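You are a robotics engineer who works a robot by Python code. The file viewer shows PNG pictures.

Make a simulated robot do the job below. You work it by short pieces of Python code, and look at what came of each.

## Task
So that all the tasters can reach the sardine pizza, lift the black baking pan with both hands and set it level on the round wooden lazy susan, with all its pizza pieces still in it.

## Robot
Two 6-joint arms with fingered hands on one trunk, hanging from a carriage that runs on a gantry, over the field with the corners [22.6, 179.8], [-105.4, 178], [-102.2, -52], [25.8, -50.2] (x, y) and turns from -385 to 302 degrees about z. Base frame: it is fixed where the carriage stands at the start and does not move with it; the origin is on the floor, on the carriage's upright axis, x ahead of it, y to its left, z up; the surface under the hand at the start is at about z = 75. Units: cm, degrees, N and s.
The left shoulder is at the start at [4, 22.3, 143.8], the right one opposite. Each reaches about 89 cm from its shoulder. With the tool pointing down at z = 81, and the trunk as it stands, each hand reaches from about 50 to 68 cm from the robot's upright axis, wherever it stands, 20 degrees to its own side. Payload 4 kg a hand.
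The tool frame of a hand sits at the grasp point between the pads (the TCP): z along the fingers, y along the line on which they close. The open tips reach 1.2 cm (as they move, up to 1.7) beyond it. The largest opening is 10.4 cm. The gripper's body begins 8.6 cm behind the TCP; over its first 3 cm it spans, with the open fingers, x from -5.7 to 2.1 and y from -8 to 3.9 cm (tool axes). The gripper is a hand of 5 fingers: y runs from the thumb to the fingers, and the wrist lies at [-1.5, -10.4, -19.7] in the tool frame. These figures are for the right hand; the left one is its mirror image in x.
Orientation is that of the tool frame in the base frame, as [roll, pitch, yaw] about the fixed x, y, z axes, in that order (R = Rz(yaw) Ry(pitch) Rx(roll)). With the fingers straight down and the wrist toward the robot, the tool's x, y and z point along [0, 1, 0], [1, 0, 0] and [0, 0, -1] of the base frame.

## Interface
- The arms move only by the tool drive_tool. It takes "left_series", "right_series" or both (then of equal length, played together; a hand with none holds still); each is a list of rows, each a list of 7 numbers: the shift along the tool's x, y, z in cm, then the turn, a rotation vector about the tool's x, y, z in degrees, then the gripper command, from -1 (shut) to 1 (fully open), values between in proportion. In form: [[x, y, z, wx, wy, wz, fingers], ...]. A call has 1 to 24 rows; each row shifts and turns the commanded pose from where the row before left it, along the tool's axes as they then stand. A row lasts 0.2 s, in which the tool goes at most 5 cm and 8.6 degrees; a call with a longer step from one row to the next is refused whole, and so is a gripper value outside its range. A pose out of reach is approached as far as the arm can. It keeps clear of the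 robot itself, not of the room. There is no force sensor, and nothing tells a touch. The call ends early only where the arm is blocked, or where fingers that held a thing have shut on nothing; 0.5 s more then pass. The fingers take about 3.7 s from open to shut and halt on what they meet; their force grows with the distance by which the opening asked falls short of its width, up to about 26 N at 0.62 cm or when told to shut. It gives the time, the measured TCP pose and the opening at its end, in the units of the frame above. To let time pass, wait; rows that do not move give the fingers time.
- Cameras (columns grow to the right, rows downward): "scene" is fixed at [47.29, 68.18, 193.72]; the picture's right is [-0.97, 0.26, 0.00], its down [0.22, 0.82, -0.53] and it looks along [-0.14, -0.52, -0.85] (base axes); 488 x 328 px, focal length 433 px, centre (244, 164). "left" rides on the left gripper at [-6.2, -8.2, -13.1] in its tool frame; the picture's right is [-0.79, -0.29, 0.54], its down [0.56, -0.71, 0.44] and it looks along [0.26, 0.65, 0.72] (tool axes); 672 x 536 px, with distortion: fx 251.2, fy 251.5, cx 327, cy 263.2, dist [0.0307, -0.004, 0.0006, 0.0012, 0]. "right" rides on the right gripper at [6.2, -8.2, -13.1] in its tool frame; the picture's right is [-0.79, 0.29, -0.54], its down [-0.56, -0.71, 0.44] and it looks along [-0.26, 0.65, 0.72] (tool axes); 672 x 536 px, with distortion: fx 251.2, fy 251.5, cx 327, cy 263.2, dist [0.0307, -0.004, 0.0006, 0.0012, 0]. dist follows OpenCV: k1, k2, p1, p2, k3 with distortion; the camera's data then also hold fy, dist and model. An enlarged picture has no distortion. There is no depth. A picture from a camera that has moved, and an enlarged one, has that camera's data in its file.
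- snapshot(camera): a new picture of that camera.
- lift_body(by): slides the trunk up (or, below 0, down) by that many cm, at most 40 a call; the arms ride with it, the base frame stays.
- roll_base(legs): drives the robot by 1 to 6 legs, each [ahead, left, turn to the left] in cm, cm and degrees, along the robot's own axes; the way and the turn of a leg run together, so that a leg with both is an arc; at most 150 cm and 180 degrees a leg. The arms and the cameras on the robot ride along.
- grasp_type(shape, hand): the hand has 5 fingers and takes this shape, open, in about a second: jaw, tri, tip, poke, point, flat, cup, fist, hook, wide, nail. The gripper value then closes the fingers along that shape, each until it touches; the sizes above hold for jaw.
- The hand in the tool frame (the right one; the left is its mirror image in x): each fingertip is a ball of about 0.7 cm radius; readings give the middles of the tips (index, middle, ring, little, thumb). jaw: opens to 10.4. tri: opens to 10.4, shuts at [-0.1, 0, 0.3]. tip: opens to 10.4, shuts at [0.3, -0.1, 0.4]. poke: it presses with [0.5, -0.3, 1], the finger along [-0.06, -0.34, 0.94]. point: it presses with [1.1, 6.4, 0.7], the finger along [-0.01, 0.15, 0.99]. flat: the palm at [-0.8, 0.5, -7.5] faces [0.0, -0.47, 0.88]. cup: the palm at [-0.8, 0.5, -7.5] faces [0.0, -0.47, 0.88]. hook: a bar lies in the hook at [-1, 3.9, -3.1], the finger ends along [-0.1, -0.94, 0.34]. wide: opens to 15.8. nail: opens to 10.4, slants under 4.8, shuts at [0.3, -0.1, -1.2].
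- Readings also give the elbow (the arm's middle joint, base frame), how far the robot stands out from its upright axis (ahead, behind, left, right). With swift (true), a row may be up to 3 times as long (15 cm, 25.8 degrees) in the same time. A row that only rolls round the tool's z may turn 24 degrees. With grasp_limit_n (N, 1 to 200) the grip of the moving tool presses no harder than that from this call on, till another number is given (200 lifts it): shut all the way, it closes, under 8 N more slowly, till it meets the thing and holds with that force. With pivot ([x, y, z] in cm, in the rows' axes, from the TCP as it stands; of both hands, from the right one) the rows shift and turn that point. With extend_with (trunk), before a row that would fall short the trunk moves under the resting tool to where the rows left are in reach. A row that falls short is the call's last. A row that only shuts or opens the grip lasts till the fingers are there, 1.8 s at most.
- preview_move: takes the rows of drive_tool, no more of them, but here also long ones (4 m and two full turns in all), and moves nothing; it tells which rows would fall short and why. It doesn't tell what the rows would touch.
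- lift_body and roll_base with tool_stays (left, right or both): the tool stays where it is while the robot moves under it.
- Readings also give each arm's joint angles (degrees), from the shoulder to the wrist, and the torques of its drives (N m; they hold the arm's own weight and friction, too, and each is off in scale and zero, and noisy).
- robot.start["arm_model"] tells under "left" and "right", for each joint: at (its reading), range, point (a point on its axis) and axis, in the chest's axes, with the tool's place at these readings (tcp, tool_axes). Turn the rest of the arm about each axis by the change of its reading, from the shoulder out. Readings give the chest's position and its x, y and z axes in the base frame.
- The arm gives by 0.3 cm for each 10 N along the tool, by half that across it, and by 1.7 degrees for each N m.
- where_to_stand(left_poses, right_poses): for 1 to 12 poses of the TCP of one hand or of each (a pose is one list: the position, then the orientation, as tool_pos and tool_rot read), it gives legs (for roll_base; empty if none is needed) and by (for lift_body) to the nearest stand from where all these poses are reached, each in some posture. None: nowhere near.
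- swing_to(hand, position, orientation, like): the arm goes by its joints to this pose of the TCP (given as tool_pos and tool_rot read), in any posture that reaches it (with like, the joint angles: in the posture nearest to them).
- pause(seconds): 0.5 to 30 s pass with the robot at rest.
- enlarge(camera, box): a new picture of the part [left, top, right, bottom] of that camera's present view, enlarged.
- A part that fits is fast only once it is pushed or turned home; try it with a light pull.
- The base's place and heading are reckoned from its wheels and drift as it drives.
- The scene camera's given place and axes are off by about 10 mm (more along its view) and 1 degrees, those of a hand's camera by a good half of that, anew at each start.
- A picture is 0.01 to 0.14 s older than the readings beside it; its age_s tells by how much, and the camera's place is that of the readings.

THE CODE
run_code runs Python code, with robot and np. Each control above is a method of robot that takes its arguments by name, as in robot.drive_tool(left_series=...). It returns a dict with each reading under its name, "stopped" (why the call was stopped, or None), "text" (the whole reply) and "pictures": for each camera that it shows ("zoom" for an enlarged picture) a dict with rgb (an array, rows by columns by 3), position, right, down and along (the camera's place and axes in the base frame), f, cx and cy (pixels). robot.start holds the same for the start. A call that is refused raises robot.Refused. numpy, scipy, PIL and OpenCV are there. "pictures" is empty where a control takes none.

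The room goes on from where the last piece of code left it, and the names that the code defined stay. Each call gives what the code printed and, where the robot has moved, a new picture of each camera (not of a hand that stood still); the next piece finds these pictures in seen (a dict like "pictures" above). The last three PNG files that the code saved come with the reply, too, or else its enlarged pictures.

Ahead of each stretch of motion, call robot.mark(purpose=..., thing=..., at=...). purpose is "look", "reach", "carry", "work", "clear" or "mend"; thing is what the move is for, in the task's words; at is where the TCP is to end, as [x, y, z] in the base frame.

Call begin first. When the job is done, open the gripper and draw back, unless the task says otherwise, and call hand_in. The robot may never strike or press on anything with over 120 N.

Request:
begin()

```text
The code runs in /workdir/runs/start0.
time: 0.0
left_tool_pos: [58.77, 20.52, 93.87]
left_tool_rot: [180.0, 0.0, 90.0]
left_width: 10.37
left_shape: jaw
left_fingertips: [[-1.08, 5.83, 0.34], [0.98, 5.9, 0.36], [3.1, 5.87, -0.03], [5.59, 5.49, -1.76], [-0.02, -5.9, 0.21]]
left_joint angles: [17.6, -8.7, 0.0, 79.8, -9.4, -60.5, 1.8]
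left_joint torques: [13.29, -3.26, 0.64, 7.95, -0.61, 0.59, 0.16]
left_elbow: [17.25, 17.29, 112.26]
right_tool_pos: [51.9, -34.32, 104.85]
right_tool_rot: [179.9, 0.0, 90.0]
right_width: 10.35
right_shape: jaw
right_fingertips: [[1.05, 5.7, 0.24], [-1.02, 5.92, 0.45], [-3.11, 5.91, 0.03], [-5.56, 5.48, -1.84], [0.0, -5.88, 0.19]]
right_joint angles: [9.9, 15.8, 0.0, 109.9, 14.1, -82.2, 5.4]
right_joint torques: [12.09, 5.99, 1.61, 6.12, -0.82, 0.81, 0.0]
right_elbow: [12.9, -31.39, 111.77]
trunk travel left (down, up): [-61.1, 18.9]
robot x, y, heading: [-0.13, -0.29, -0.3]
stands out: [66.4, 9.4, 28.6, 40.5]
chest position: [-0.11, 0.08, 143.89]
chest axes: [[1.0, 0.0, 0.0], [0.0, 1.0, 0.0], [0.0, 0.0, 1.0]]
at 0 s; pictures: scene, right, left
```

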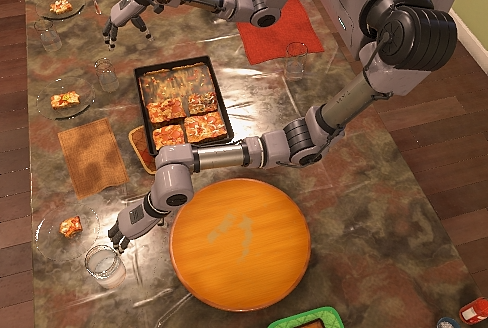

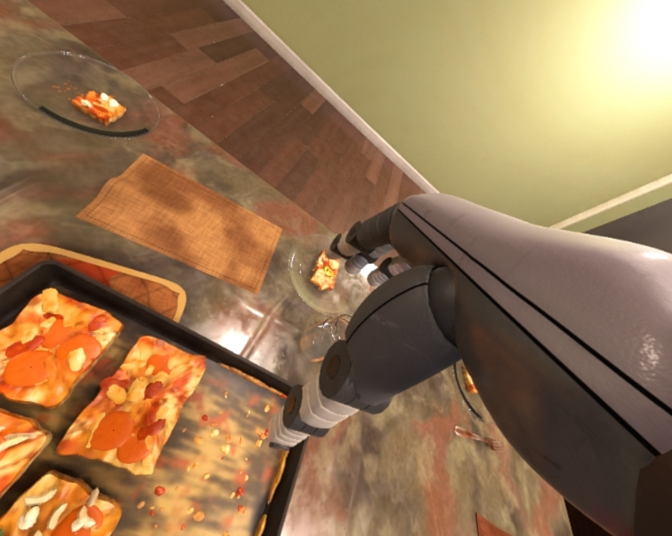

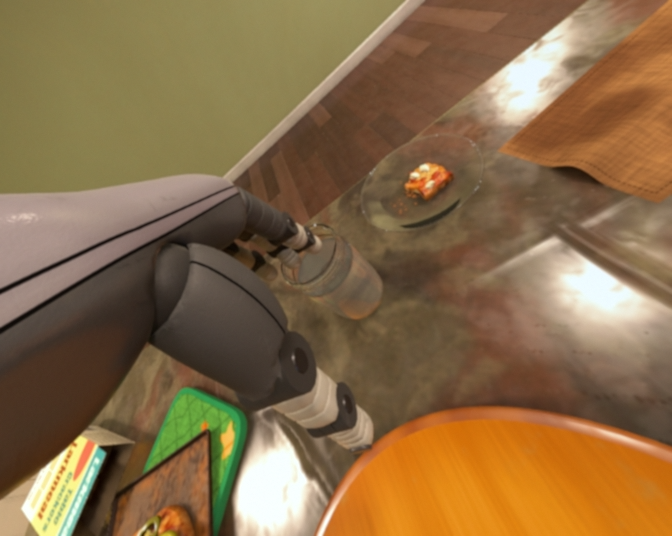

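```python
import json, cv2
from PIL import Image
S=robot.start
print(S.keys())
print(S['arm_model'])
for k,p in S['pictures'].items():
    print(k,{a:(b if a!='rgb' else b.shape) for a,b in p.items()})
z1=robot.enlarge(camera='scene',box=[110,40,260,190])
z2=robot.enlarge(camera='scene',box=[150,160,330,328])
for z in (z1,z2):
    p=z['pictures']['zoom']; print({a:(b if a!='rgb' else b.shape) for a,b in p.items()})
```

```text
dict_keys(['stopped', 'text', 'time', 'left_tool_pos', 'left_tool_rot', 'left_width', 'left_shape', 'left_fingertips', 'left_joint angles', 'left_joint torques', 'left_elbow', 'right_tool_pos', 'right_tool_rot', 'right_width', 'right_shape', 'right_fingertips', 'right_joint angles', 'right_joint torques', 'right_elbow', 'trunk travel left (down, up)', 'robot x, y, heading', 'stands out', 'chest position', 'chest axes', 'pictures', 'arm_model'])
{'left': {'at': [17.6, -8.66, 0.0, 79.81, -9.4, -60.53, 1.76], 'range': [[-66.0, 170.0], [-23.0, 147.0], [0.0, 0.0], [2.0, 144.0], [-164.0, 164.0], [-115.0, 115.0], [-172.0, 172.0]], 'point': [[4.0, 15.24, 0.0], [4.0, 22.3, 0.0], [7.08, 20.74, -9.73], [17.17, 17.12, -31.51], [27.35, 16.41, -33.19], [48.31, 22.1, -30.32], [51.62, 22.1, -34.72]], 'axis': [[0.0, -1.0, 0.0], [0.9532, 0.0, 0.3023], [0.0, 0.0, 0.0], [-0.0455, -0.9886, 0.1435], [-0.991, 0.0266, -0.1308], [-0.0244, -0.9995, -0.0186], [-0.6019, -0.0002, 0.7986]], 'slides': [False, False, False, False, False, False, False], 'tcp': [58.76, 20.61, -50.05], 'tool_axes': [[-0.0001, 1.0, 0.0002], [1.0, 0.0001, 0.0001], [0.0001, 0.0002, -1.0]]}, 'right': {'at': [9.94, 15.75, 0.0, 109.95, 14.11, -82.23, 5.35], 'range': [[-66.0, 170.0], [-23.0, 147.0], [0.0, 0.0], [2.0, 144.0], [-164.0, 164.0], [-115.0, 115.0], [-172.0, 172.0]], 'point': [[4.0, -15.23, 0.0],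 [4.0, -22.3, 0.0], [5.71, -25.1, -9.79], [12.7, -31.64, -32.1], [22.78, -31.5, -29.82], [41.5, -35.78, -19.27], [44.81, -35.78, -23.66]], 'axis': [[0.0, -1.0, 0.0], [-0.985, 0.0, -0.1726], [0.0, 0.0, 0.0], [-0.0469, -0.9624, 0.2674], [0.8692, 0.0926, 0.4856], [0.0746, -0.9956, 0.0564], [0.6018, -0.0002, -0.7986]], 'slides': [False, False, False, False, False, False, False], 'tcp': [51.94, -34.29, -38.99], 'tool_axes': [[-0.0001, 1.0, -0.0003], [1.0, 0.0001, 0.0], [0.0, -0.0003, -1.0]]}}
scene {'position': array([ 47.29,  68.18, 193.72]), 'right': array([-0.9658,  0.2592,  0.    ]), 'down': array([ 0.219 ,  0.8163, -0.5345]), 'along': array([-0.1385, -0.5162, -0.8452]), 'f': 433.1, 'cx': 244.0, 'cy': 164.0, 'age_s': 0.103, 'rgb': (328, 488, 3)}
right {'position': array([ 43.62, -28.24, 117.99]), 'right': array([ 0.2878, -0.789 ,  0.543 ]), 'down': array([-0.7051, -0.5581, -0.4374]), 'along': array([ 0.648 , -0.257 , -0.7169]), 'f': 251.2, 'cx': 327.0, 'cy': 263.2, 'fy': 251.5, 'dist': array([ 0.0307, -0.004 ,  0.0006,  0.0012,  0.    ]), 'model': 'radial', 'age_s': 0.119, 'rgb': (536, 672, 3)}
left {'position': array([ 50.62,  14.47, 106.93]), 'right': array([-0.2868, -0.7882, -0.5446]), 'down': array([-0.7064,  0.5579, -0.4355]), 'along': array([ 0.6471,  0.2598, -0.7168]), 'f': 251.2, 'cx': 327.0, 'cy': 263.2, 'fy': 251.5, 'dist': array([ 0.0307, -0.004 ,  0.0006,  0.0012,  0.    ]), 'model': 'radial', 'age_s': 0.105, 'rgb': (536, 672, 3)}
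{'position': array([ 47.29,  68.18, 193.72]), 'right': array([-0.9658,  0.2592,  0.    ]), 'down': array([ 0.219 ,  0.8163, -0.5345]), 'along': array([-0.1385, -0.5162, -0.8452]), 'f': 947.0, 'cx': 373.0, 'cy': 271.1, 'age_s': 0.103, 'rgb': (328, 488, 3)}
{'position': array([ 47.29,  68.18, 193.72]), 'right': array([-0.9658,  0.2592,  0.    ]), 'down': array([ 0.219 ,  0.8163, -0.5345]), 'along': array([-0.1385, -0.5162, -0.8452]), 'f': 845.5, 'cx': 251.8, 'cy': 7.8, 'age_s': 0.103, 'rgb': (328, 488, 3)}
at 0 s; pictures: 002_zoom.png, 003_zoom.png
```

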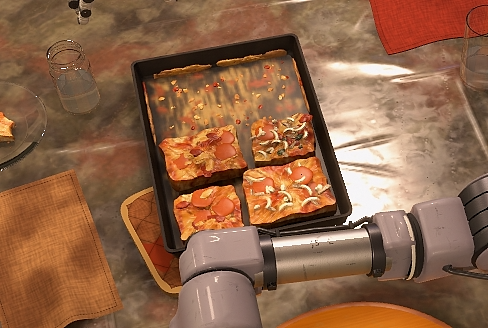

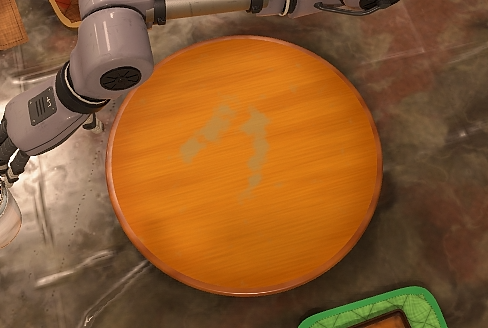

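```python
def ray(p,u,v):
    if 'dist' in p:
        K=np.array([[p['f'],0,p['cx']],[0,p['fy'],p['cy']],[0,0,1]])
        x,y=cv2.undistortPoints(np.array([[[u,v]]],float),K,np.array(p['dist']))[0,0]
    else:
        x=(u-p['cx'])/p['f']; y=(v-p['cy'])/p['f']
    d=p['right']*x+p['down']*y+p['along']
    return np.array(p['position']),d/np.linalg.norm(d)
def onz(p,u,v,z):
    o,d=ray(p,u,v); return o+d*(z-o[2])/d[2]
def proj(p,P):
    P=np.atleast_2d(np.array(P,float))-p['position']
    c=np.stack([P@p['right'],P@p['down'],P@p['along']],1)
    if 'dist' in p:
        K=np.array([[p['f'],0,p['cx']],[0,p['fy'],p['cy']],[0,0,1]])
        return cv2.projectPoints(c,np.zeros(3),np.zeros(3),K,np.array(p['dist']))[0][:,0]
    return np.stack([p['cx']+p['f']*c[:,0]/c[:,2],p['cy']+p['f']*c[:,1]/c[:,2]],1)
def tri(rs):
    A=np.zeros((3,3));b=np.zeros(3)
    for o,d in rs:
        M=np.eye(3)-np.outer(d,d);A+=M;b+=M@o
    P=np.linalg.solve(A,b)
    return P,[np.linalg.norm(np.cross(P-o,d)) for o,d in rs]
def save(p,name,s=2,gamma=1.0):
    im=p['rgb'] if isinstance(p,dict) else p
    im=(255*(im/255.)**gamma).astype(np.uint8)
    im=cv2.resize(im,None,fx=s,fy=s,interpolation=cv2.INTER_CUBIC)
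    Image.fromarray(im).save(name)
def zoom(cam,box):
    return robot.enlarge(camera=cam,box=box)['pictures']['zoom']
np.set_printoptions(precision=2,suppress=True)
za=zoom('scene',[125,45,225,112]); save(za,'a.png',2,0.7)
zb=zoom('scene',[120,105,240,185]); save(zb,'b.png',2,0.7)
zc=zoom('right',[0,220,396,536]); save(zc,'c.png',2,0.7)
```

```text
at 0 s; pictures: a.png, b.png, c.png
```

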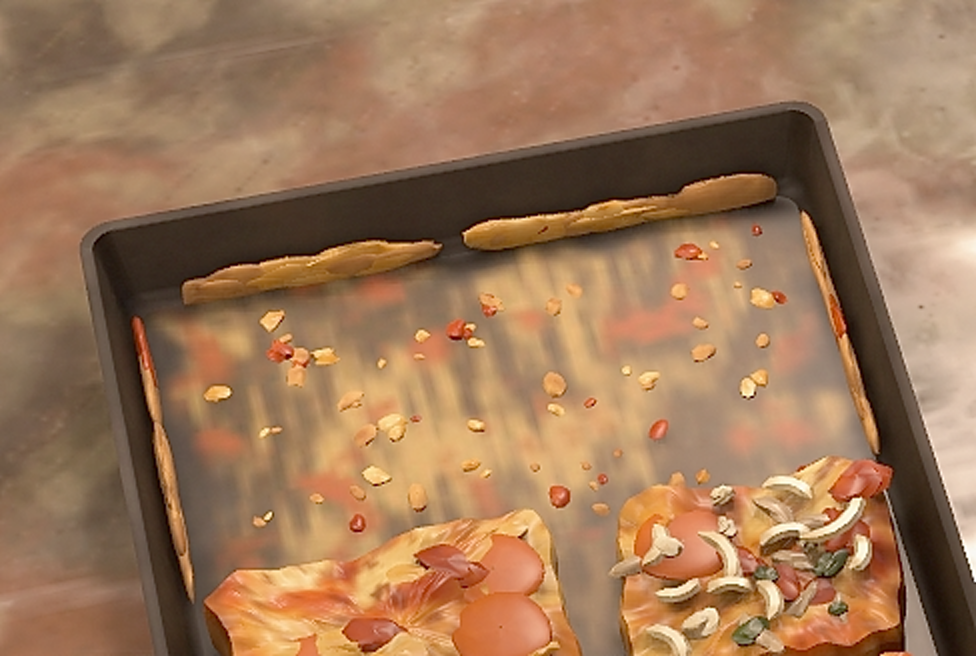

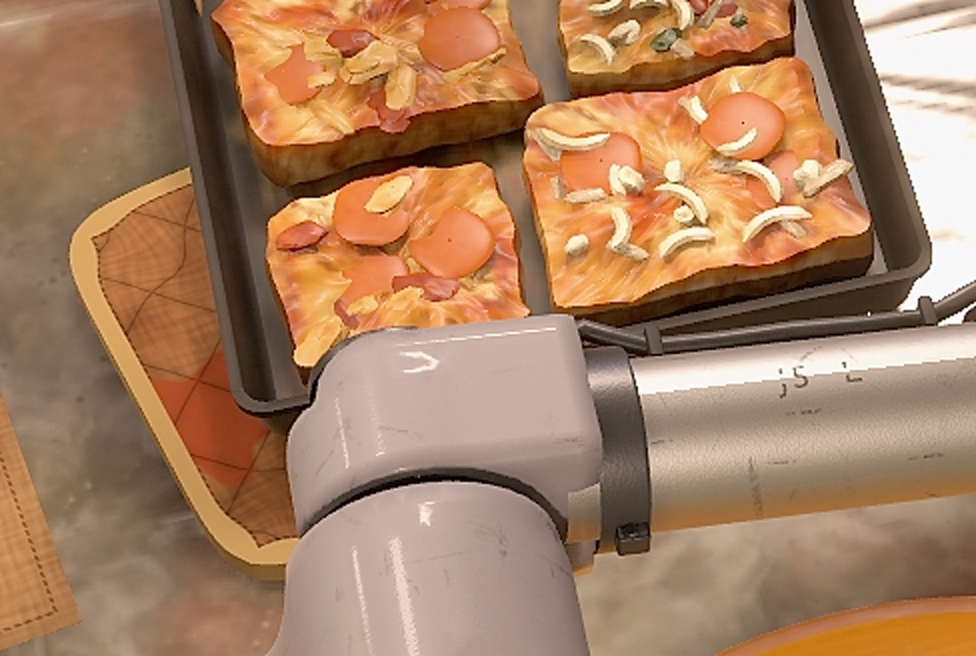

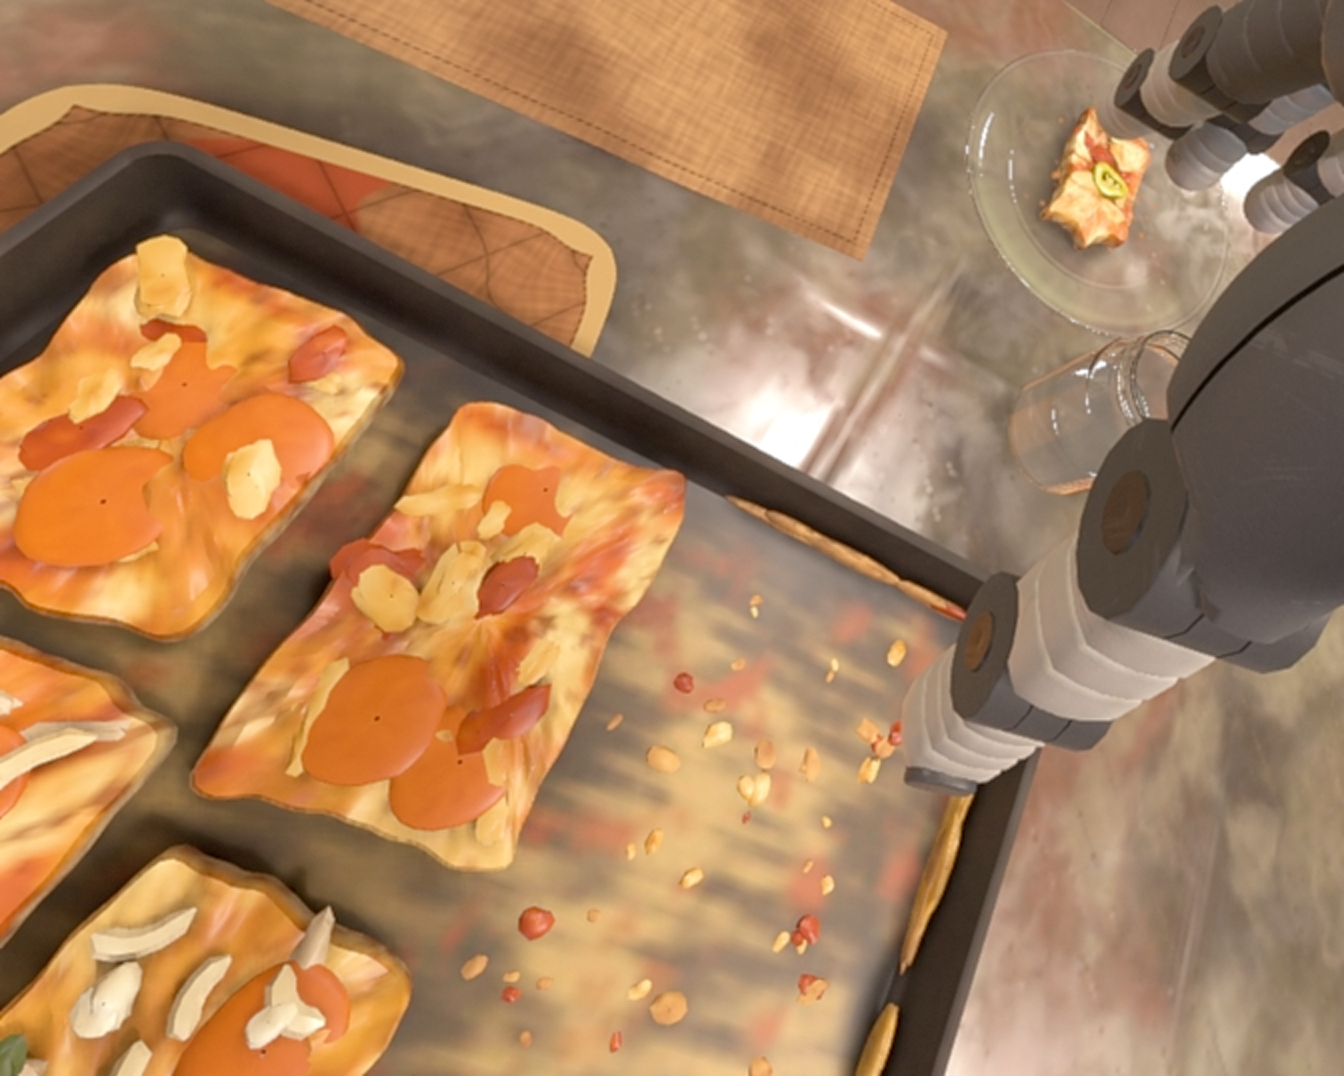

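```python
def r2(p,u,v): return ray(p,u/2,v/2)
M=[('crumb',za,(357,523),(683,683)),('crumb',za,(560,496),(535,922)),('crumb',za,(602,479),(511,994)),('crumb',za,(658,429),(615,1041)),('crumb',za,(554,384),(669,1008)),('crumb',za,(218,393),(897,653)),
('tom',zb,(451,239),(103,501)),('tom',zb,(461,37),(377,718)),('corner',zb,(243,408),(160,143)),('holder',zb,(92,238),(590,257)),('holder',zb,(258,547),(73,106))]
for n,p,a,c in M:
    print(n,*tri([r2(p,*a),r2(zc,*c)]))
for z in (78,79,80,81):
    print(z,[onz(za,u/2,v/2,z) for u,v in [(77,228),(820,95)]],[onz(zb,u/2,v/2,z) for u,v in [(237,416),(937,272)]])
    print('  r',[onz(zc,u/2,v/2,z) for u,v in [(0,234),(165,135),(590,357),(985,580),(1036,765),(947,1070)]])
zd=zoom('scene',[160,170,320,320]); save(zd,'a.png',2,0.8)
ze=zoom('left',[300,300,672,536]); save(ze,'b.png',2,0.8)
zf=zoom('scene',[20,40,170,210]); save(zf,'c.png',2,0.8)
```

```text
crumb [ 47.68 -35.18  78.83] [np.float64(1.4430108994596405), np.float64(1.443010899459649)]
crumb [ 40.71 -34.33  79.57] [np.float64(1.2486697646459695), np.float64(1.2486697646459624)]
crumb [ 39.16 -34.66  79.74] [np.float64(1.2176730123354569), np.float64(1.2176730123354473)]
crumb [ 37.47 -39.01  76.68] [np.float64(0.25897422680517623), np.float64(0.25897422680519216)]
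crumb [ 39.99 -38.97  80.37] [np.float64(1.2345520049757426), np.float64(1.2345520049757526)]
crumb [ 51.56 -42.76  78.3 ] [np.float64(1.5143653937565629), np.float64(1.514365393756545)]
tom [ 45.89 -17.79  80.42] [np.float64(1.2957437060849273), np.float64(1.2957437060849024)]
tom [ 43.72 -27.3   81.25] [np.float64(1.2489823075137203), np.float64(1.2489823075137274)]
corner [ 54.94 -11.23  80.88] [np.float64(1.4044543471167248), np.float64(1.4044543471167379)]
holder [ 59.94 -23.36  77.29] [np.float64(1.481445146923411), np.float64(1.4814451469234051)]
holder [55.59 -7.08 77.54] [np.float64(1.4093621641227778), np.float64(1.409362164122807)]
78 [array([ 56.98, -53.29,  78.  ]), array([ 28.42, -52.93,  78.  ])] [array([ 56.84, -13.36,  78.  ]), array([ 28.51, -12.97,  78.  ])]
  r [array([49.72, -9.27, 78.  ]), array([54.59, -9.69, 78.  ]), array([ 54.68, -25.61,  78.  ]), array([ 54.18, -45.07,  78.  ]), array([ 48.62, -50.25,  78.  ]), array([ 39.18, -50.25,  78.  ])]
79 [array([ 56.89, -52.24,  79.  ]), array([ 28.59, -51.88,  79.  ])] [array([ 56.76, -12.65,  79.  ]), array([ 28.67, -12.27,  79.  ])]
  r [array([49.57, -9.74, 79.  ]), array([ 54.31, -10.15,  79.  ]), array([ 54.41, -25.68,  79.  ]), array([ 53.91, -44.65,  79.  ]), array([ 48.49, -49.7 ,  79.  ]), array([ 39.29, -49.7 ,  79.  ])]
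80 [array([ 56.81, -51.19,  80.  ]), array([ 28.75, -50.83,  80.  ])] [array([ 56.68, -11.95,  80.  ]), array([ 28.84, -11.56,  80.  ])]
  r [array([ 49.42, -10.22,  80.  ]), array([ 54.04, -10.62,  80.  ]), array([ 54.13, -25.74,  80.  ]), array([ 53.65, -44.23,  80.  ]), array([ 48.37, -49.15,  80.  ]), array([ 39.4 , -49.15,  80.  ])]
81 [array([ 56.73, -50.14,  81.  ]), array([ 28.91, -49.79,  81.  ])] [array([ 56.59, -11.24,  81.  ]), array([ 29.  , -10.86,  81.  ])]
  r [array([ 49.27, -10.69,  81.  ]), array([ 53.76, -11.08,  81.  ]), array([ 53.85, -25.81,  81.  ]), array([ 53.38, -43.81,  81.  ]), array([ 48.24, -48.6 ,  81.  ]), array([ 39.51, -48.6 ,  81.  ])]
at 0 s; pictures: a.png, b.png, c.png
```

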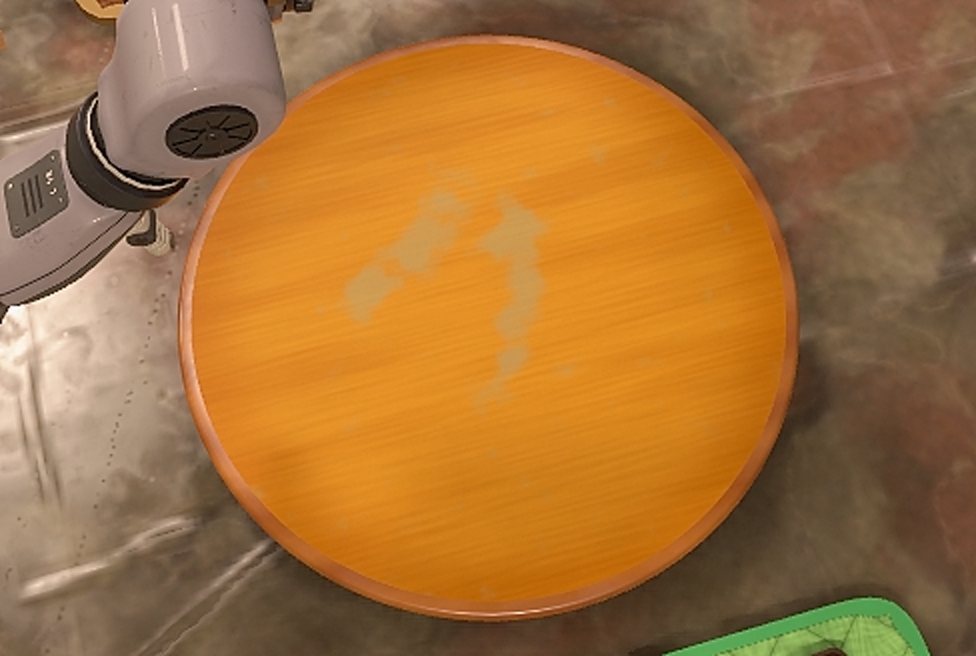

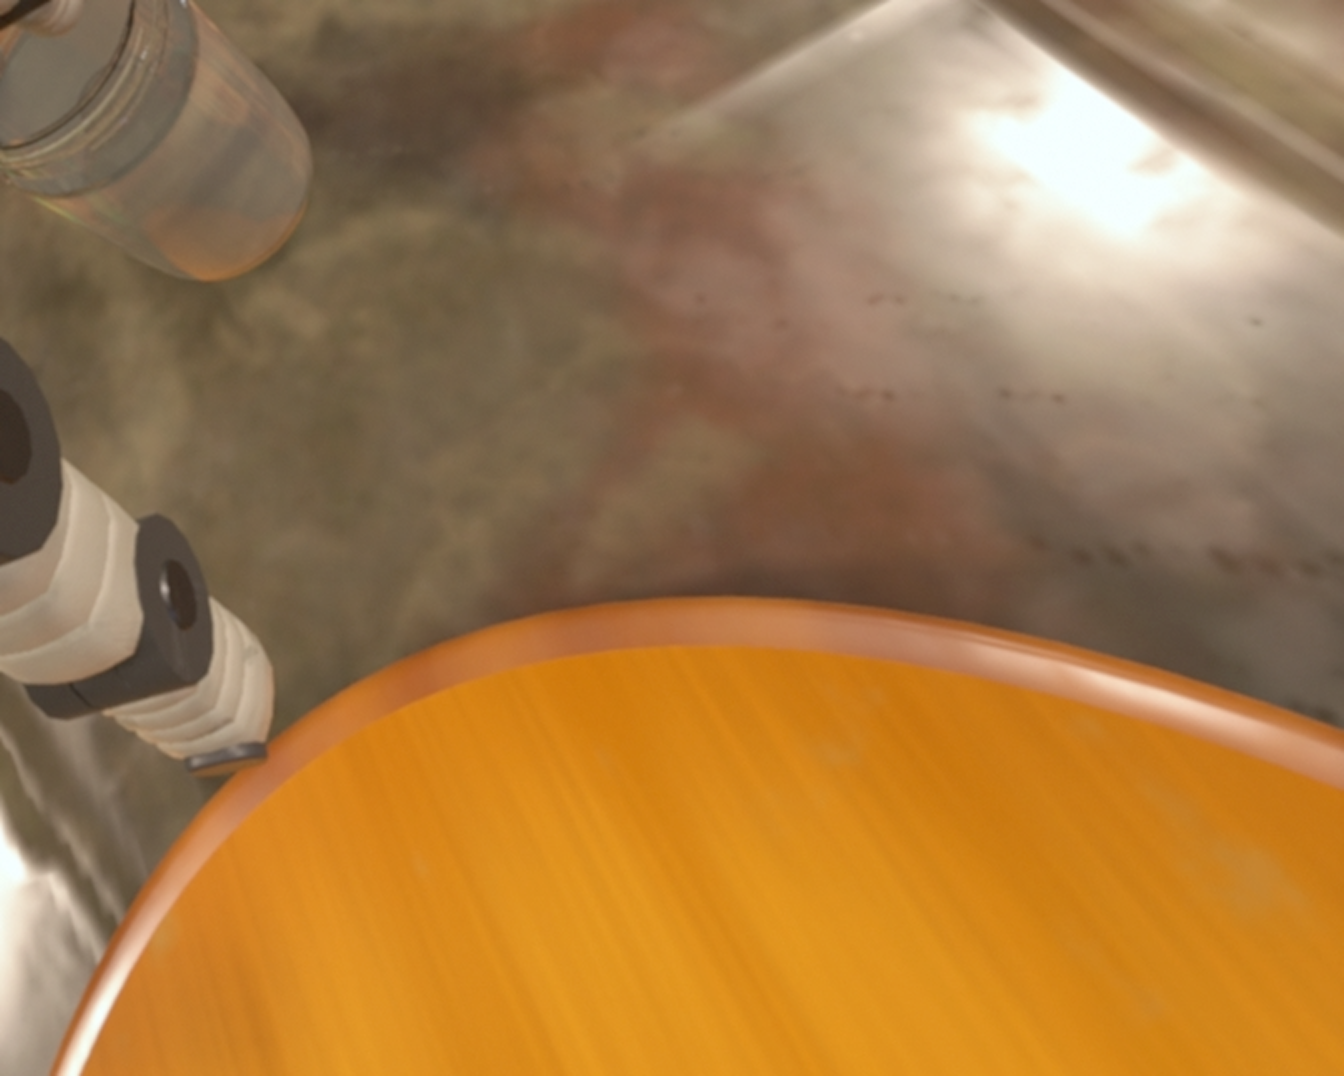

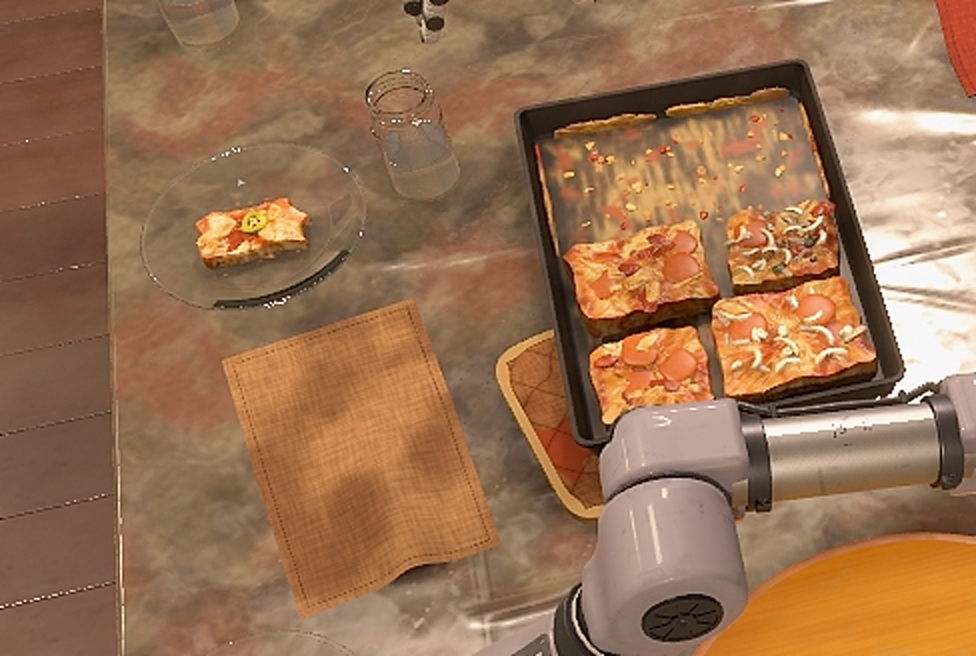

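```python
zg=zoom('scene',[90,0,172,55]); save(zg,'a.png',2,0.8)
zh=zoom('scene',[50,195,185,286]); save(zh,'b.png',2,0.8)
zi=zoom('left',[340,0,672,265]); save(zi,'c.png',2,0.8)
```

```text
at 0 s; pictures: a.png, b.png, c.png
```

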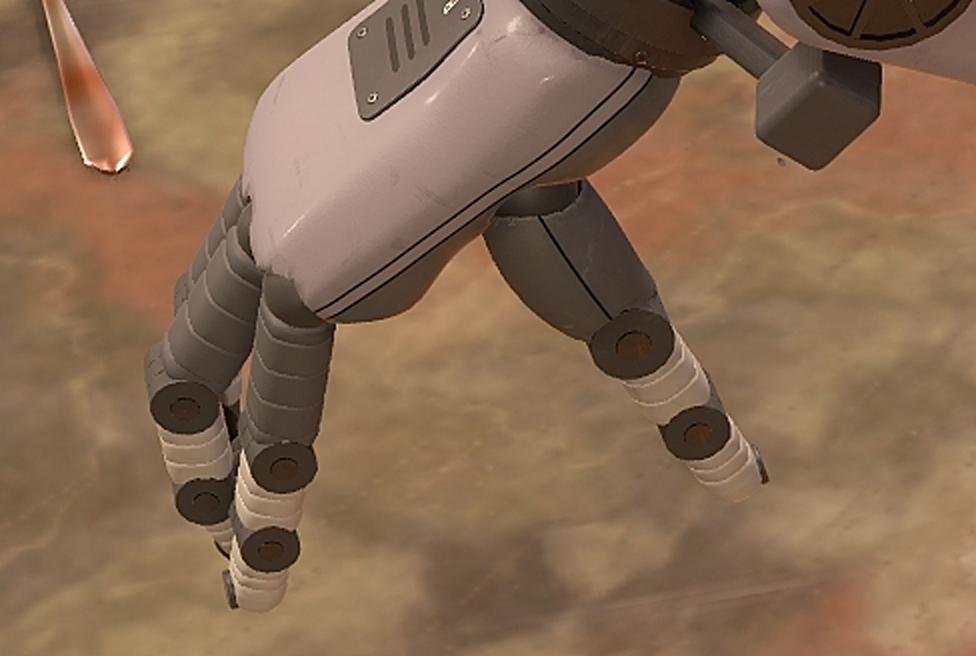

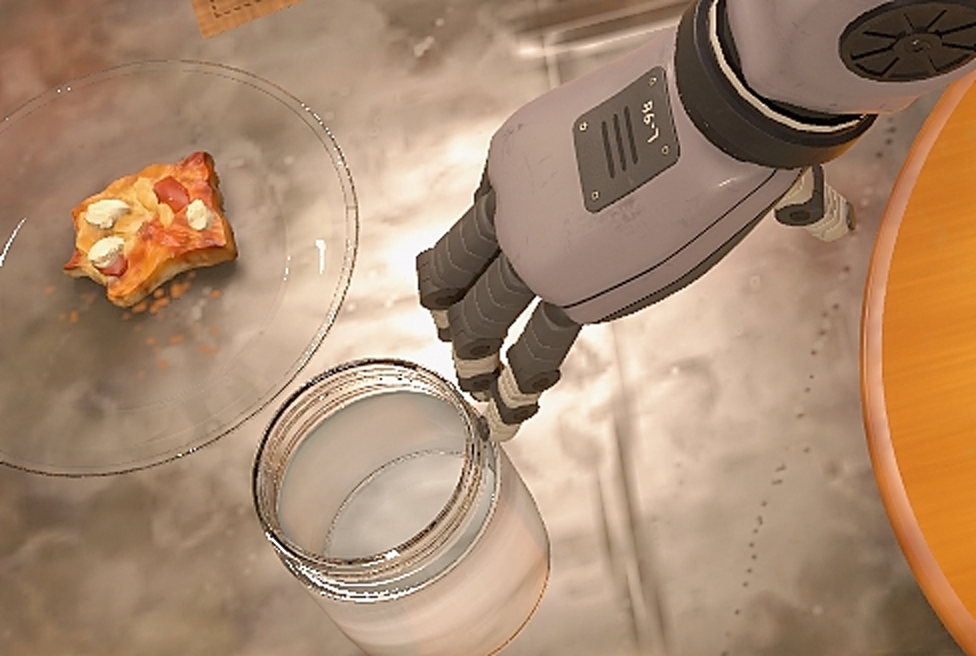

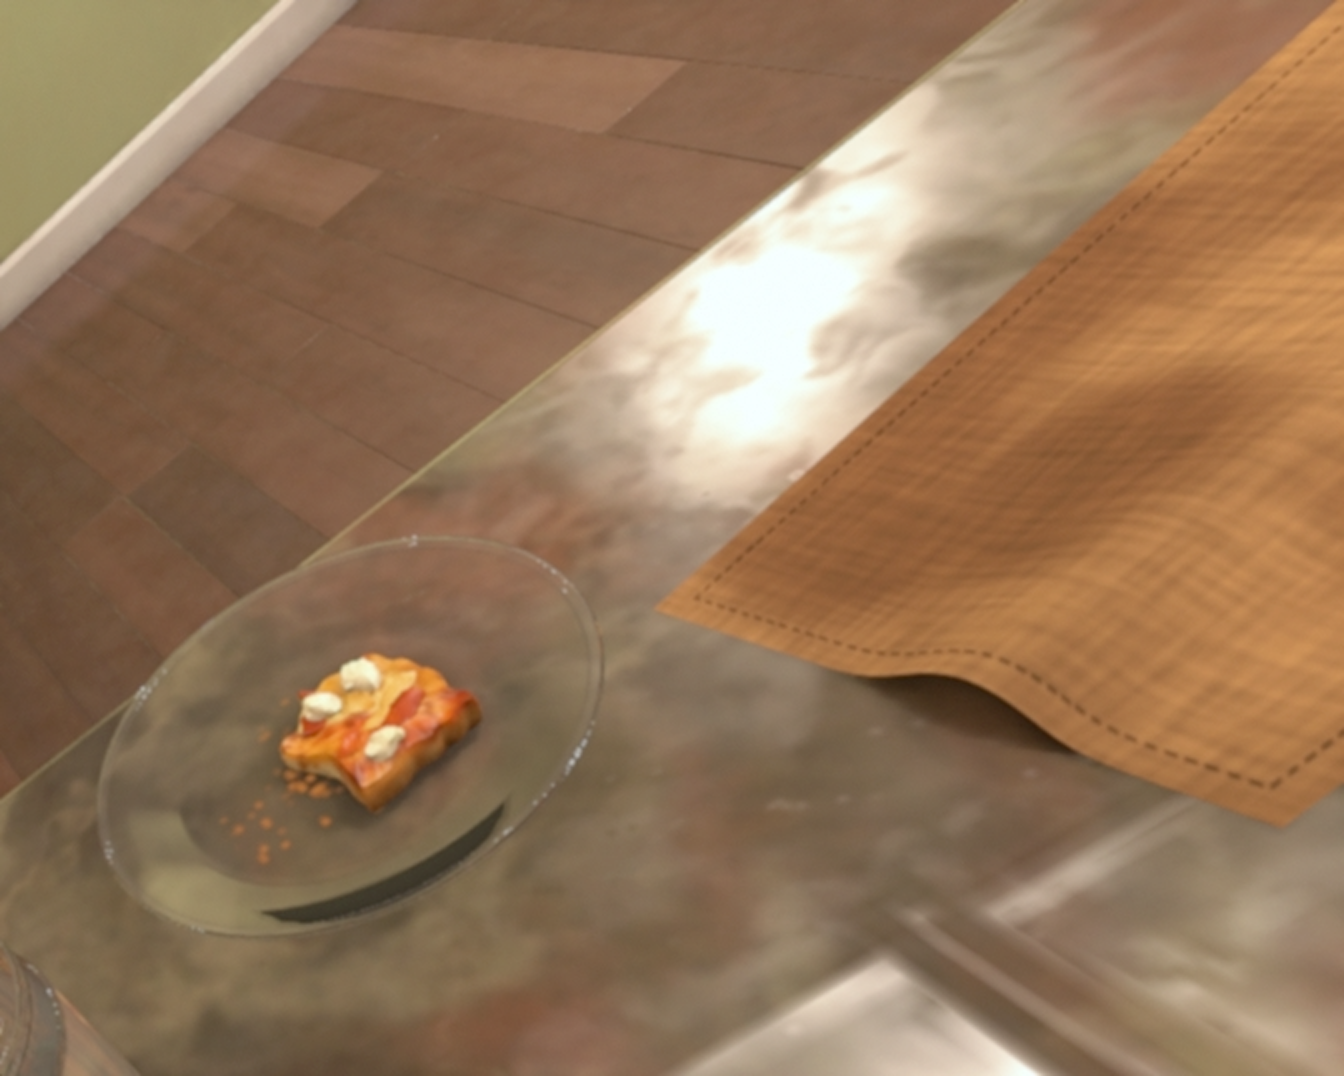

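```python
zj=zoom('right',[0,40,332,305]); save(zj,'a.png',2,0.8)
from scipy.spatial.transform import Rotation as Rot
def Rm(rpy): return Rot.from_euler('xyz',rpy,degrees=True).as_matrix()
def rpy(R): return Rot.from_matrix(R).as_euler('xyz',degrees=True)
print(Rm([180,0,180]),Rm([180,0,0]))
for name,l,r in [('fingers in',[180,0,0],[180,0,180]),('thumb in',[180,0,180],[180,0,0])]:
    try:
        w=robot.where_to_stand(left_poses=[[40,-11,79]+l,[40,-11,90]+l],right_poses=[[40,-49,79]+r,[40,-49,90]+r])
        print(name,w['text'])
    except Exception as e: print(name,e)
```

```text
[[-1.  0.  0.]
 [ 0.  1.  0.]
 [ 0.  0. -1.]] [[ 1.  0.  0.]
 [ 0. -1. -0.]
 [ 0.  0. -1.]]
fingers in legs: [[7.5, -15.0, 0.0]]
by: -10.0
thumb in legs: None
by: None
at 0 s; pictures: scene, a.png
```

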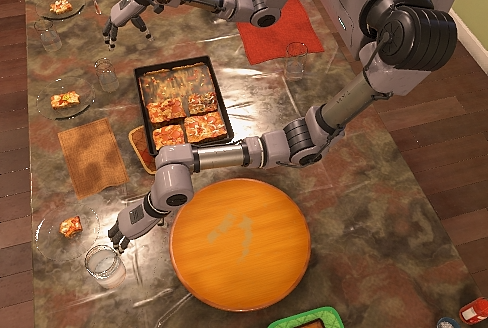

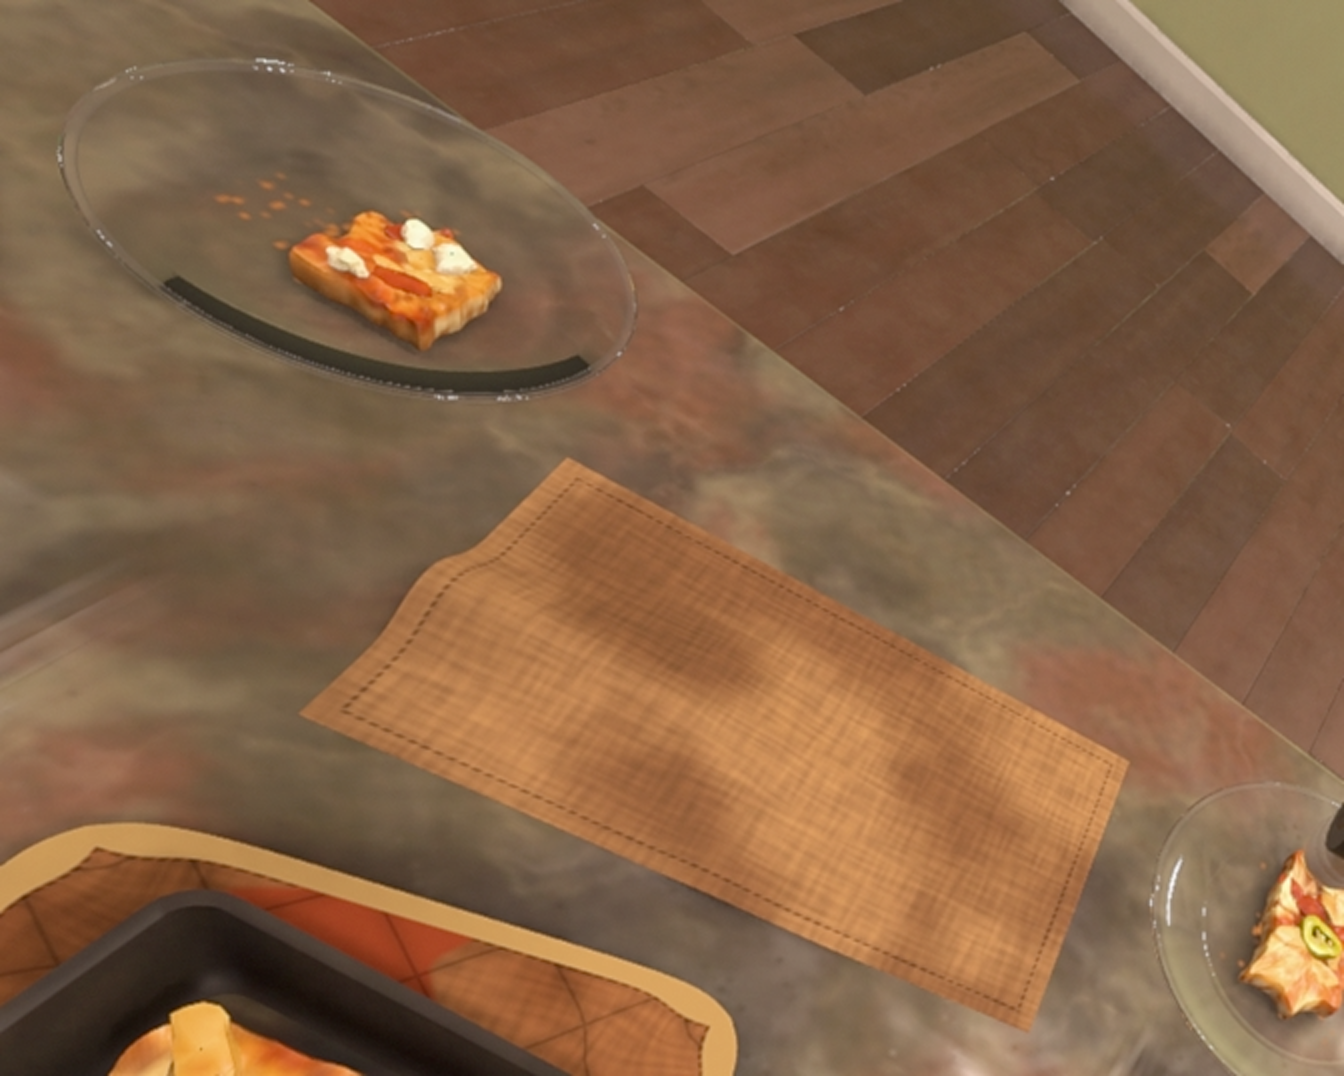

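```python
from scipy.optimize import least_squares
for p in (za,zb,zd,zf,zg,zh): p['cam']='scene'
for p in (zc,zj): p['cam']='right'
for p in (ze,zi): p['cam']='left'
for k,p in S['pictures'].items(): p['cam']=k
CAL={k:np.zeros(6) for k in ('scene','right','left')}
def cor(p,C=None):
    c=(C or CAL)[p['cam']]
    R=np.stack([p['right'],p['down'],p['along']],1)
    q=dict(p); q['position']=np.array(p['position'])+R@c[3:]
    R2=R@Rot.from_rotvec(np.radians(c[:3])).as_matrix()
    q['right'],q['down'],q['along']=R2.T
    return q
def h(p,u,v,s=2): return (p,(u+.5)/s,(v+.5)/s)
OBS={}
for i,(n,p,a,c) in enumerate(M):
    if i==3: continue
    OBS[n+str(i)]=[h(p,*a),h(zc,*c)]
OBS['napA']=[h(zf,302,616),h(zi,656,609),h(zj,568,457),h(zh,202,38)]
OBS['napB']=[h(zf,500,542),h(zi,1284,827),h(zj,299,714),h(zb,79,622)]
OBS['napC']=[h(zf,412,298),h(zj,1030,1031),h(zc,864,261)]
OBS['napD']=[h(zf,221,359),h(zj,1130,763),h(zc,948,34)]
OBS['ch1']=[h(zh,197,214),h(zi,384,742),h(zj,347,260)]
OBS['ch2']=[h(zh,106,212),h(zi,361,675),h(zj,454,258)]
OBS['ch3']=[h(zh,106,251),h(zi,320,705),h(zj,417,234)]
OBS['cr1']=[h(zh,215,294),h(zi,326,821),h(zj,281,245)]
OBS['cr2']=[h(zh,177,339),h(zi,238,830),h(zj,267,185)]
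def tips(r,side):
    return np.array(r[side+'_tool_pos'])+np.array(r[side+'_fingertips'])@Rm(r[side+'_tool_rot']).T
KN=[(tips(S,'right')[0],h(zg,260,588)),(tips(S,'right')[4],h(zg,735,476)),(tips(S,'left')[4],h(zh,835,222)),(tips(S,'left')[3],h(zh,502,426))]
ZP={'napA':75.2,'napB':75.2,'napC':75.2,'napD':75.2}
def BA(verbose=True):
    names=list(OBS)
    P0=[tri([ray(cor(p),u,v) for p,u,v in OBS[n]])[0] for n in names]
    def res(x):
        C={k:x[6*i:6*i+6] for i,k in enumerate(CAL)}
        r=[]
        r+=list(C['scene']/np.array([.8,.8,.8,1,1,1.5]))
        for k in ('left','right'): r+=list(C[k]/np.array([.45,.45,.45,.5,.5,.7]))
        for j,n in enumerate(names):
            P=x[18+3*j:21+3*j]
            for p,u,v in OBS[n]:
                q=cor(p,C); sig=np.hypot(1.0,p['f']*0.0012) if p['cam']!='scene' else 1.0
                r+=list((proj(q,P)[0]-[u,v])/sig)
            if n in ZP: r.append((P[2]-ZP[n])/0.5)
        for P,(p,u,v) in KN:
            q=cor(p,C); d=np.linalg.norm(P-q['position'])
            r+=list((proj(q,P)[0]-[u,v])/(p['f']*0.2/d))
        return np.array(r)
    x0=np.concatenate([np.concatenate(list(CAL.values()))]+P0)
    s=least_squares(res,x0,loss='soft_l1',f_scale=2)
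    for i,k in enumerate(CAL): CAL[k]=s.x[6*i:6*i+6].copy()
    sd=np.sqrt(np.diag(np.linalg.inv(s.jac.T@s.jac)))
    PT={n:s.x[18+3*j:21+3*j] for j,n in enumerate(names)}
    if verbose:
        print(CAL,'cost',s.cost,len(s.fun)); print(sd[:18])
        for j,n in enumerate(names): print(n,PT[n],sd[18+3*j:21+3*j],[round(float(np.linalg.norm(proj(cor(p),PT[n])[0]-[u,v])),1) for p,u,v in OBS[n]])
        for P,(p,u,v) in KN: print('kn',proj(cor(p),P)[0]-[u,v])
    return PT
PT=BA()
def oz(p,u,v,z,s=2): return onz(cor(p),(u+.5)/s,(v+.5)/s,z)
for z in (79,80,81):
    print(z,[oz(za,u,v,z) for u,v in [(77,228),(820,95)]],[oz(zb,u,v,z) for u,v in [(237,416),(937,272)]])
    print('  r',[oz(zc,u,v,z) for u,v in [(0,234),(165,135),(590,357),(985,580),(1036,765),(947,1070)]])
def circ(P):
    P=np.array(P)[:,:2];A=np.c_[2*P,np.ones(len(P))];s=np.linalg.lstsq(A,(P**2).sum(1),rcond=None)[0];r=np.sqrt(s[2]+s[0]**2+s[1]**2);return s[:2],r,np.linalg.norm(P-s[:2],axis=1)-r
for z in (77,78,79,80,81):
    c=circ([oz(zd,u,v,z) for u,v in [(192,318),(488,43),(786,318),(492,601)]])
    L=np.array([oz(ze,u,v,z) for u,v in [(720,645),(1340,788),(300,780),(72,1070)]])
    print(z,c,np.linalg.norm(L[:,:2]-c[0],axis=1)-c[1])
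```

```text
{'scene': array([-0.18,  0.76, -0.23,  0.6 , -0.07, -0.48]), 'right': array([-0.15,  0.04, -0.38,  0.39, -0.29,  0.3 ]), 'left': array([ 0.23, -0.09,  0.01,  0.07, -0.27,  0.91])} cost 23.849580329772653 128
[0.3  0.33 0.22 0.66 0.67 0.52 0.3  0.34 0.22 0.31 0.29 0.24 0.34 0.39
 0.31 0.33 0.28 0.27]
crumb0 [ 46.79 -35.92  76.76] [0.22 0.33 0.36] [0.2, 0.2]
crumb1 [ 39.49 -35.46  76.61] [0.21 0.34 0.38] [0.2, 0.2]
crumb2 [ 37.83 -35.91  76.58] [0.21 0.34 0.38] [0.1, 0.1]
crumb4 [ 38.66 -40.79  76.7 ] [0.22 0.38 0.42] [0.1, 0.1]
crumb5 [ 50.74 -43.46  76.7 ] [0.23 0.37 0.41] [0.2, 0.2]
tom6 [ 44.96 -17.79  78.93] [0.19 0.25 0.29] [0.4, 0.3]
tom7 [ 42.74 -27.73  79.22] [0.2  0.29 0.33] [1.2, 0.7]
corner8 [ 54.13 -11.11  79.92] [0.18 0.23 0.26] [0.7, 0.6]
holder9 [ 59.1  -23.39  76.48] [0.21 0.27 0.29] [0.3, 0.3]
holder10 [54.76 -6.91 76.52] [0.19 0.23 0.27] [0.8, 0.7]
napA [78.16 -3.3  75.48] [0.22 0.25 0.26] [1.0, 0.6, 0.5, 0.8]
napB [62.07 -6.14 75.27] [0.2  0.24 0.25] [1.0, 0.4, 1.3, 0.6]
napC [ 66.53 -33.82  75.05] [0.26 0.29 0.31] [0.3, 0.1, 0.2]
napD [ 83.23 -31.    75.22] [0.3  0.29 0.3 ] [0.1, 0.0, 0.1]
ch1 [78.32  6.1  77.71] [0.22 0.24 0.27] [0.4, 0.4, 0.5]
ch2 [81.97  4.88 77.45] [0.23 0.25 0.28] [0.7, 0.6, 1.1]
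ch3 [82.09  6.54 77.29] [0.23 0.25 0.28] [0.6, 0.6, 0.1]
cr1 [78.31  8.93 76.09] [0.22 0.25 0.28] [0.6, 0.9, 0.5]
cr2 [79.83 10.97 76.65] [0.23 0.26 0.3 ] [2.2, 7.0, 2.3]
kn [ 1.85 -0.79]
kn [-3.12 -0.51]
kn [-2.73 -1.16]
kn [1.8  1.83]
79 [array([ 54.5, -50.7,  79. ]), array([ 26.24, -50.6 ,  79.  ])] [array([ 54.53, -11.45,  79.  ]), array([ 26.43, -11.2 ,  79.  ])]
  r [array([ 49.88, -10.18,  79.  ]), array([ 54.62, -10.58,  79.  ]), array([ 54.79, -26.1 ,  79.  ]), array([ 54.38, -45.16,  79.  ]), array([ 48.96, -50.28,  79.  ]), array([ 39.69, -50.32,  79.  ])]
80 [array([ 54.43, -49.67,  80.  ]), array([ 26.42, -49.56,  80.  ])] [array([ 54.46, -10.75,  80.  ]), array([ 26.61, -10.5 ,  80.  ])]
  r [array([ 49.74, -10.65,  80.  ]), array([ 54.36, -11.04,  80.  ]), array([ 54.52, -26.16,  80.  ]), array([ 54.12, -44.73,  80.  ]), array([ 48.83, -49.72,  80.  ]), array([ 39.81, -49.76,  80.  ])]
81 [array([ 54.36, -48.63,  81.  ]), array([ 26.6 , -48.53,  81.  ])] [array([ 54.39, -10.06,  81.  ]), array([26.78, -9.81, 81.  ])]
  r [array([ 49.59, -11.12,  81.  ]), array([ 54.09, -11.5 ,  81.  ]), array([ 54.24, -26.22,  81.  ]), array([ 53.86, -44.3 ,  81.  ]), array([ 48.71, -49.16,  81.  ]), array([ 39.92, -49.2 ,  81.  ])]
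77 (array([33.56, 22.13]), np.float64(19.49158610272166), array([ 0.02, -0.02,  0.02, -0.02])) [-0.01 -0.43  0.63  1.84]
78 (array([33.68, 22.52]), np.float64(19.32522294119186), array([ 0.02, -0.02,  0.02, -0.02])) [ 0.17 -0.1   0.43  1.22]
79 (array([33.79, 22.92]), np.float64(19.15885977966208), array([ 0.02, -0.02,  0.02, -0.02])) [0.36 0.23 0.26 0.63]
80 (array([33.9 , 23.31]), np.float64(18.992496618132225), array([ 0.02, -0.02,  0.02, -0.02])) [0.55 0.56 0.12 0.08]
81 (array([34.01, 23.71]), np.float64(18.82613345660238), array([ 0.02, -0.02,  0.02, -0.02])) [ 0.77  0.89  0.01 -0.43]
at 0 s; pictures: none, as the robot has not moved
```

```python
del OBS['cr2']; PT=BA(False)
def ortho(p,z,xr,yr,s=20,gamma=0.7,grid=True):
    # picture: up=+x, left=+y
    xs=np.arange(xr[1],xr[0],-1/s); ys=np.arange(yr[1],yr[0],-1/s)
    X,Y=np.meshgrid(xs,ys,indexing='ij'); P=np.stack([X,Y,np.full_like(X,z)],-1).reshape(-1,3)
    uv=(proj(cor(p),P)-.5).reshape(len(xs),len(ys),2).astype(np.float32)
    im=cv2.remap(p['rgb'],uv[...,0],uv[...,1],cv2.INTER_CUBIC)
    im=np.ascontiguousarray((255*(im/255.)**gamma).astype(np.uint8))
    if grid:
        for x in range(int(np.ceil(xr[0]/5))*5,int(xr[1])+1,5):
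            for y in range(int(np.ceil(yr[0]/5))*5,int(yr[1])+1,5):
                c=(int((yr[1]-y)*s),int((xr[1]-x)*s)); cv2.drawMarker(im,c,(0,255,255),cv2.MARKER_CROSS,8)
                if x%10==0 and y%10==0: cv2.putText(im,f'{x},{y}',(c[0]+3,c[1]-3),0,0.4,(0,255,255))
    return im
Image.fromarray(ortho(zf,79,(20,75),(-60,0))).save('a.png')
print('floor corners',oz(za,790,200,76.3),oz(za,140,305,76.3),oz(za,450,255,76.3),oz(zc,178,222,76.3),oz(zc,880,985,76.3))
print('rim inner',oz(za,450,170,80),oz(za,450,160,80),oz(zc,1000,895,80),oz(zc,988,890,80))
print('pizza',[oz(zb,u,v,78.7) for u,v in [(553,305),(650,295),(750,265),(872,232),(527,315),(305,365)]],[oz(zc,u,v,78.7) for u,v in [(0,378),(45,352),(100,275),(135,253)]])
zk=zoom('scene',[180,110,242,152]); save(zk,'b.png',2,0.5)
AM=S['arm_model']
def fk(side,q):
    m=AM[side]; R=np.eye(3); t=np.zeros(3); pts=[]
    for i in range(7):
        p=np.array(m['point'][i]); a=np.array(m['axis'][i])
        pts.append(R@p+t)
        Ri=Rot.from_rotvec(a*np.radians(q[i]-m['at'][i])).as_matrix()
        t=R@(p-Ri@p)+t; R=R@Ri
    return R@np.array(m['tcp'])+t, R@np.array(m['tool_axes']).T, np.array(pts)
def ik(side,p,R,q0=None):
    m=AM[side]; idx=[0,1,3,4,5,6]; q0=np.array(m['at'] if q0 is None else q0,float); rg=np.array(m['range'])[idx]
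    def f(x):
        q=np.zeros(7); q[idx]=x; P,Rr,_=fk(side,q)
        return np.r_[P-p,Rot.from_matrix(Rr.T@R).as_rotvec()*30]
    s=least_squares(f,np.clip(q0[idx],rg[:,0]+.01,rg[:,1]-.01),bounds=(rg[:,0],rg[:,1])); q=np.zeros(7); q[idx]=s.x
    return q,np.linalg.norm(s.fun)
for bx in (-5,0,5,10):
  for dz in (0,-10,-20,-30):
    q,e=ik('right',np.array([40.5-bx,-19.3,79-143.9-dz]),Rm([180,0,180]))
    print(bx,dz,q,round(e,2),fk('right',q)[2][3]+[bx,0,143.9+dz])
```

```text
floor corners [ 28.11 -48.16  76.3 ] [ 52.91 -48.94  76.3 ] [ 41.21 -48.57  76.3 ] [ 52.99 -11.98  76.3 ] [ 40.88 -48.01  76.3 ]
rim inner [ 40.62 -49.17  80.  ] [ 40.53 -49.68  80.  ] [ 44.58 -49.78  80.  ] [ 44.58 -49.23  80.  ]
pizza [array([ 41.59, -13.73,  78.7 ]), array([ 37.75, -13.22,  78.7 ]), array([ 33.56, -13.65,  78.7 ]), array([ 28.42, -14.  ,  78.7 ]), array([ 42.69, -13.51,  78.7 ]), array([ 51.6 , -13.37,  78.7 ])] [array([ 46.66, -13.3 ,  78.7 ]), array([ 47.68, -13.51,  78.7 ]), array([ 50.12, -12.74,  78.7 ]), array([ 51.1 , -12.86,  78.7 ])]
-5 0 [ 20.31   2.66   0.    55.9   40.22 -79.97 -99.59] 0.0 [ 13.77 -23.89 112.71]
-5 -10 [ 14.48   3.43   0.    83.09  40.61 -96.3  -85.76] 0.0 [ 10.52 -24.36 101.4 ]
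-5 -20 [  15.43    4.79    0.    100.3    44.86 -109.71  -73.15] 0.0 [ 11.04 -25.17  91.65]
-5 -30 [  18.44   11.46    0.    113.05   58.71 -115.    -58.05] 2.14 [ 12.54 -29.14  82.87]
0 0 [  9.66   2.99   0.    70.84  40.31 -83.04 -96.53] 0.0 [ 12.75 -24.1  110.53]
0 -10 [  5.6    4.05   0.    94.48  41.51 -97.84 -83.65] 0.0 [ 10.37 -24.73 100.03]
0 -20 [   7.15    6.03    0.    111.19   46.81 -110.77  -70.34] 0.0 [ 11.26 -25.91  90.32]
0 -30 [  11.07   15.1     0.    124.02   63.41 -115.    -52.7 ] 1.67 [ 13.35 -31.26  81.88]
5 0 [  0.51   3.38   0.    81.82  40.63 -84.19 -95.01] 0.0 [ 12.34 -24.33 109.58]
5 -10 [ -2.92   4.78   0.   104.01  42.29 -98.1  -82.38] 0.0 [ 10.28 -25.17  99.5 ]
5 -20 [  -1.2     7.59    0.    120.75   48.53 -110.47  -68.19] 0.0 [ 11.31 -26.84  89.73]
5 -30 [   4.17   17.47    0.    133.58   65.51 -115.    -48.53] 0.83 [ 14.41 -32.63  81.38]
10 0 [ -7.95   3.79   0.    90.5   41.03 -84.03 -94.48] 0.0 [ 12.25 -24.58 109.47]
10 -10 [-11.38   5.59   0.   112.08  42.89 -97.17 -81.89] 0.0 [ 10.21 -25.65  99.73]
10 -20 [  -9.88    9.51    0.    129.18   49.82 -108.73  -66.83] 0.0 [ 11.16 -27.98  89.94]
10 -30 [  -3.2    19.13    0.    142.37   65.7  -114.41  -45.67] 0.0 [ 15.21 -33.58  81.27]
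at 0 s; pictures: a.png, b.png
```

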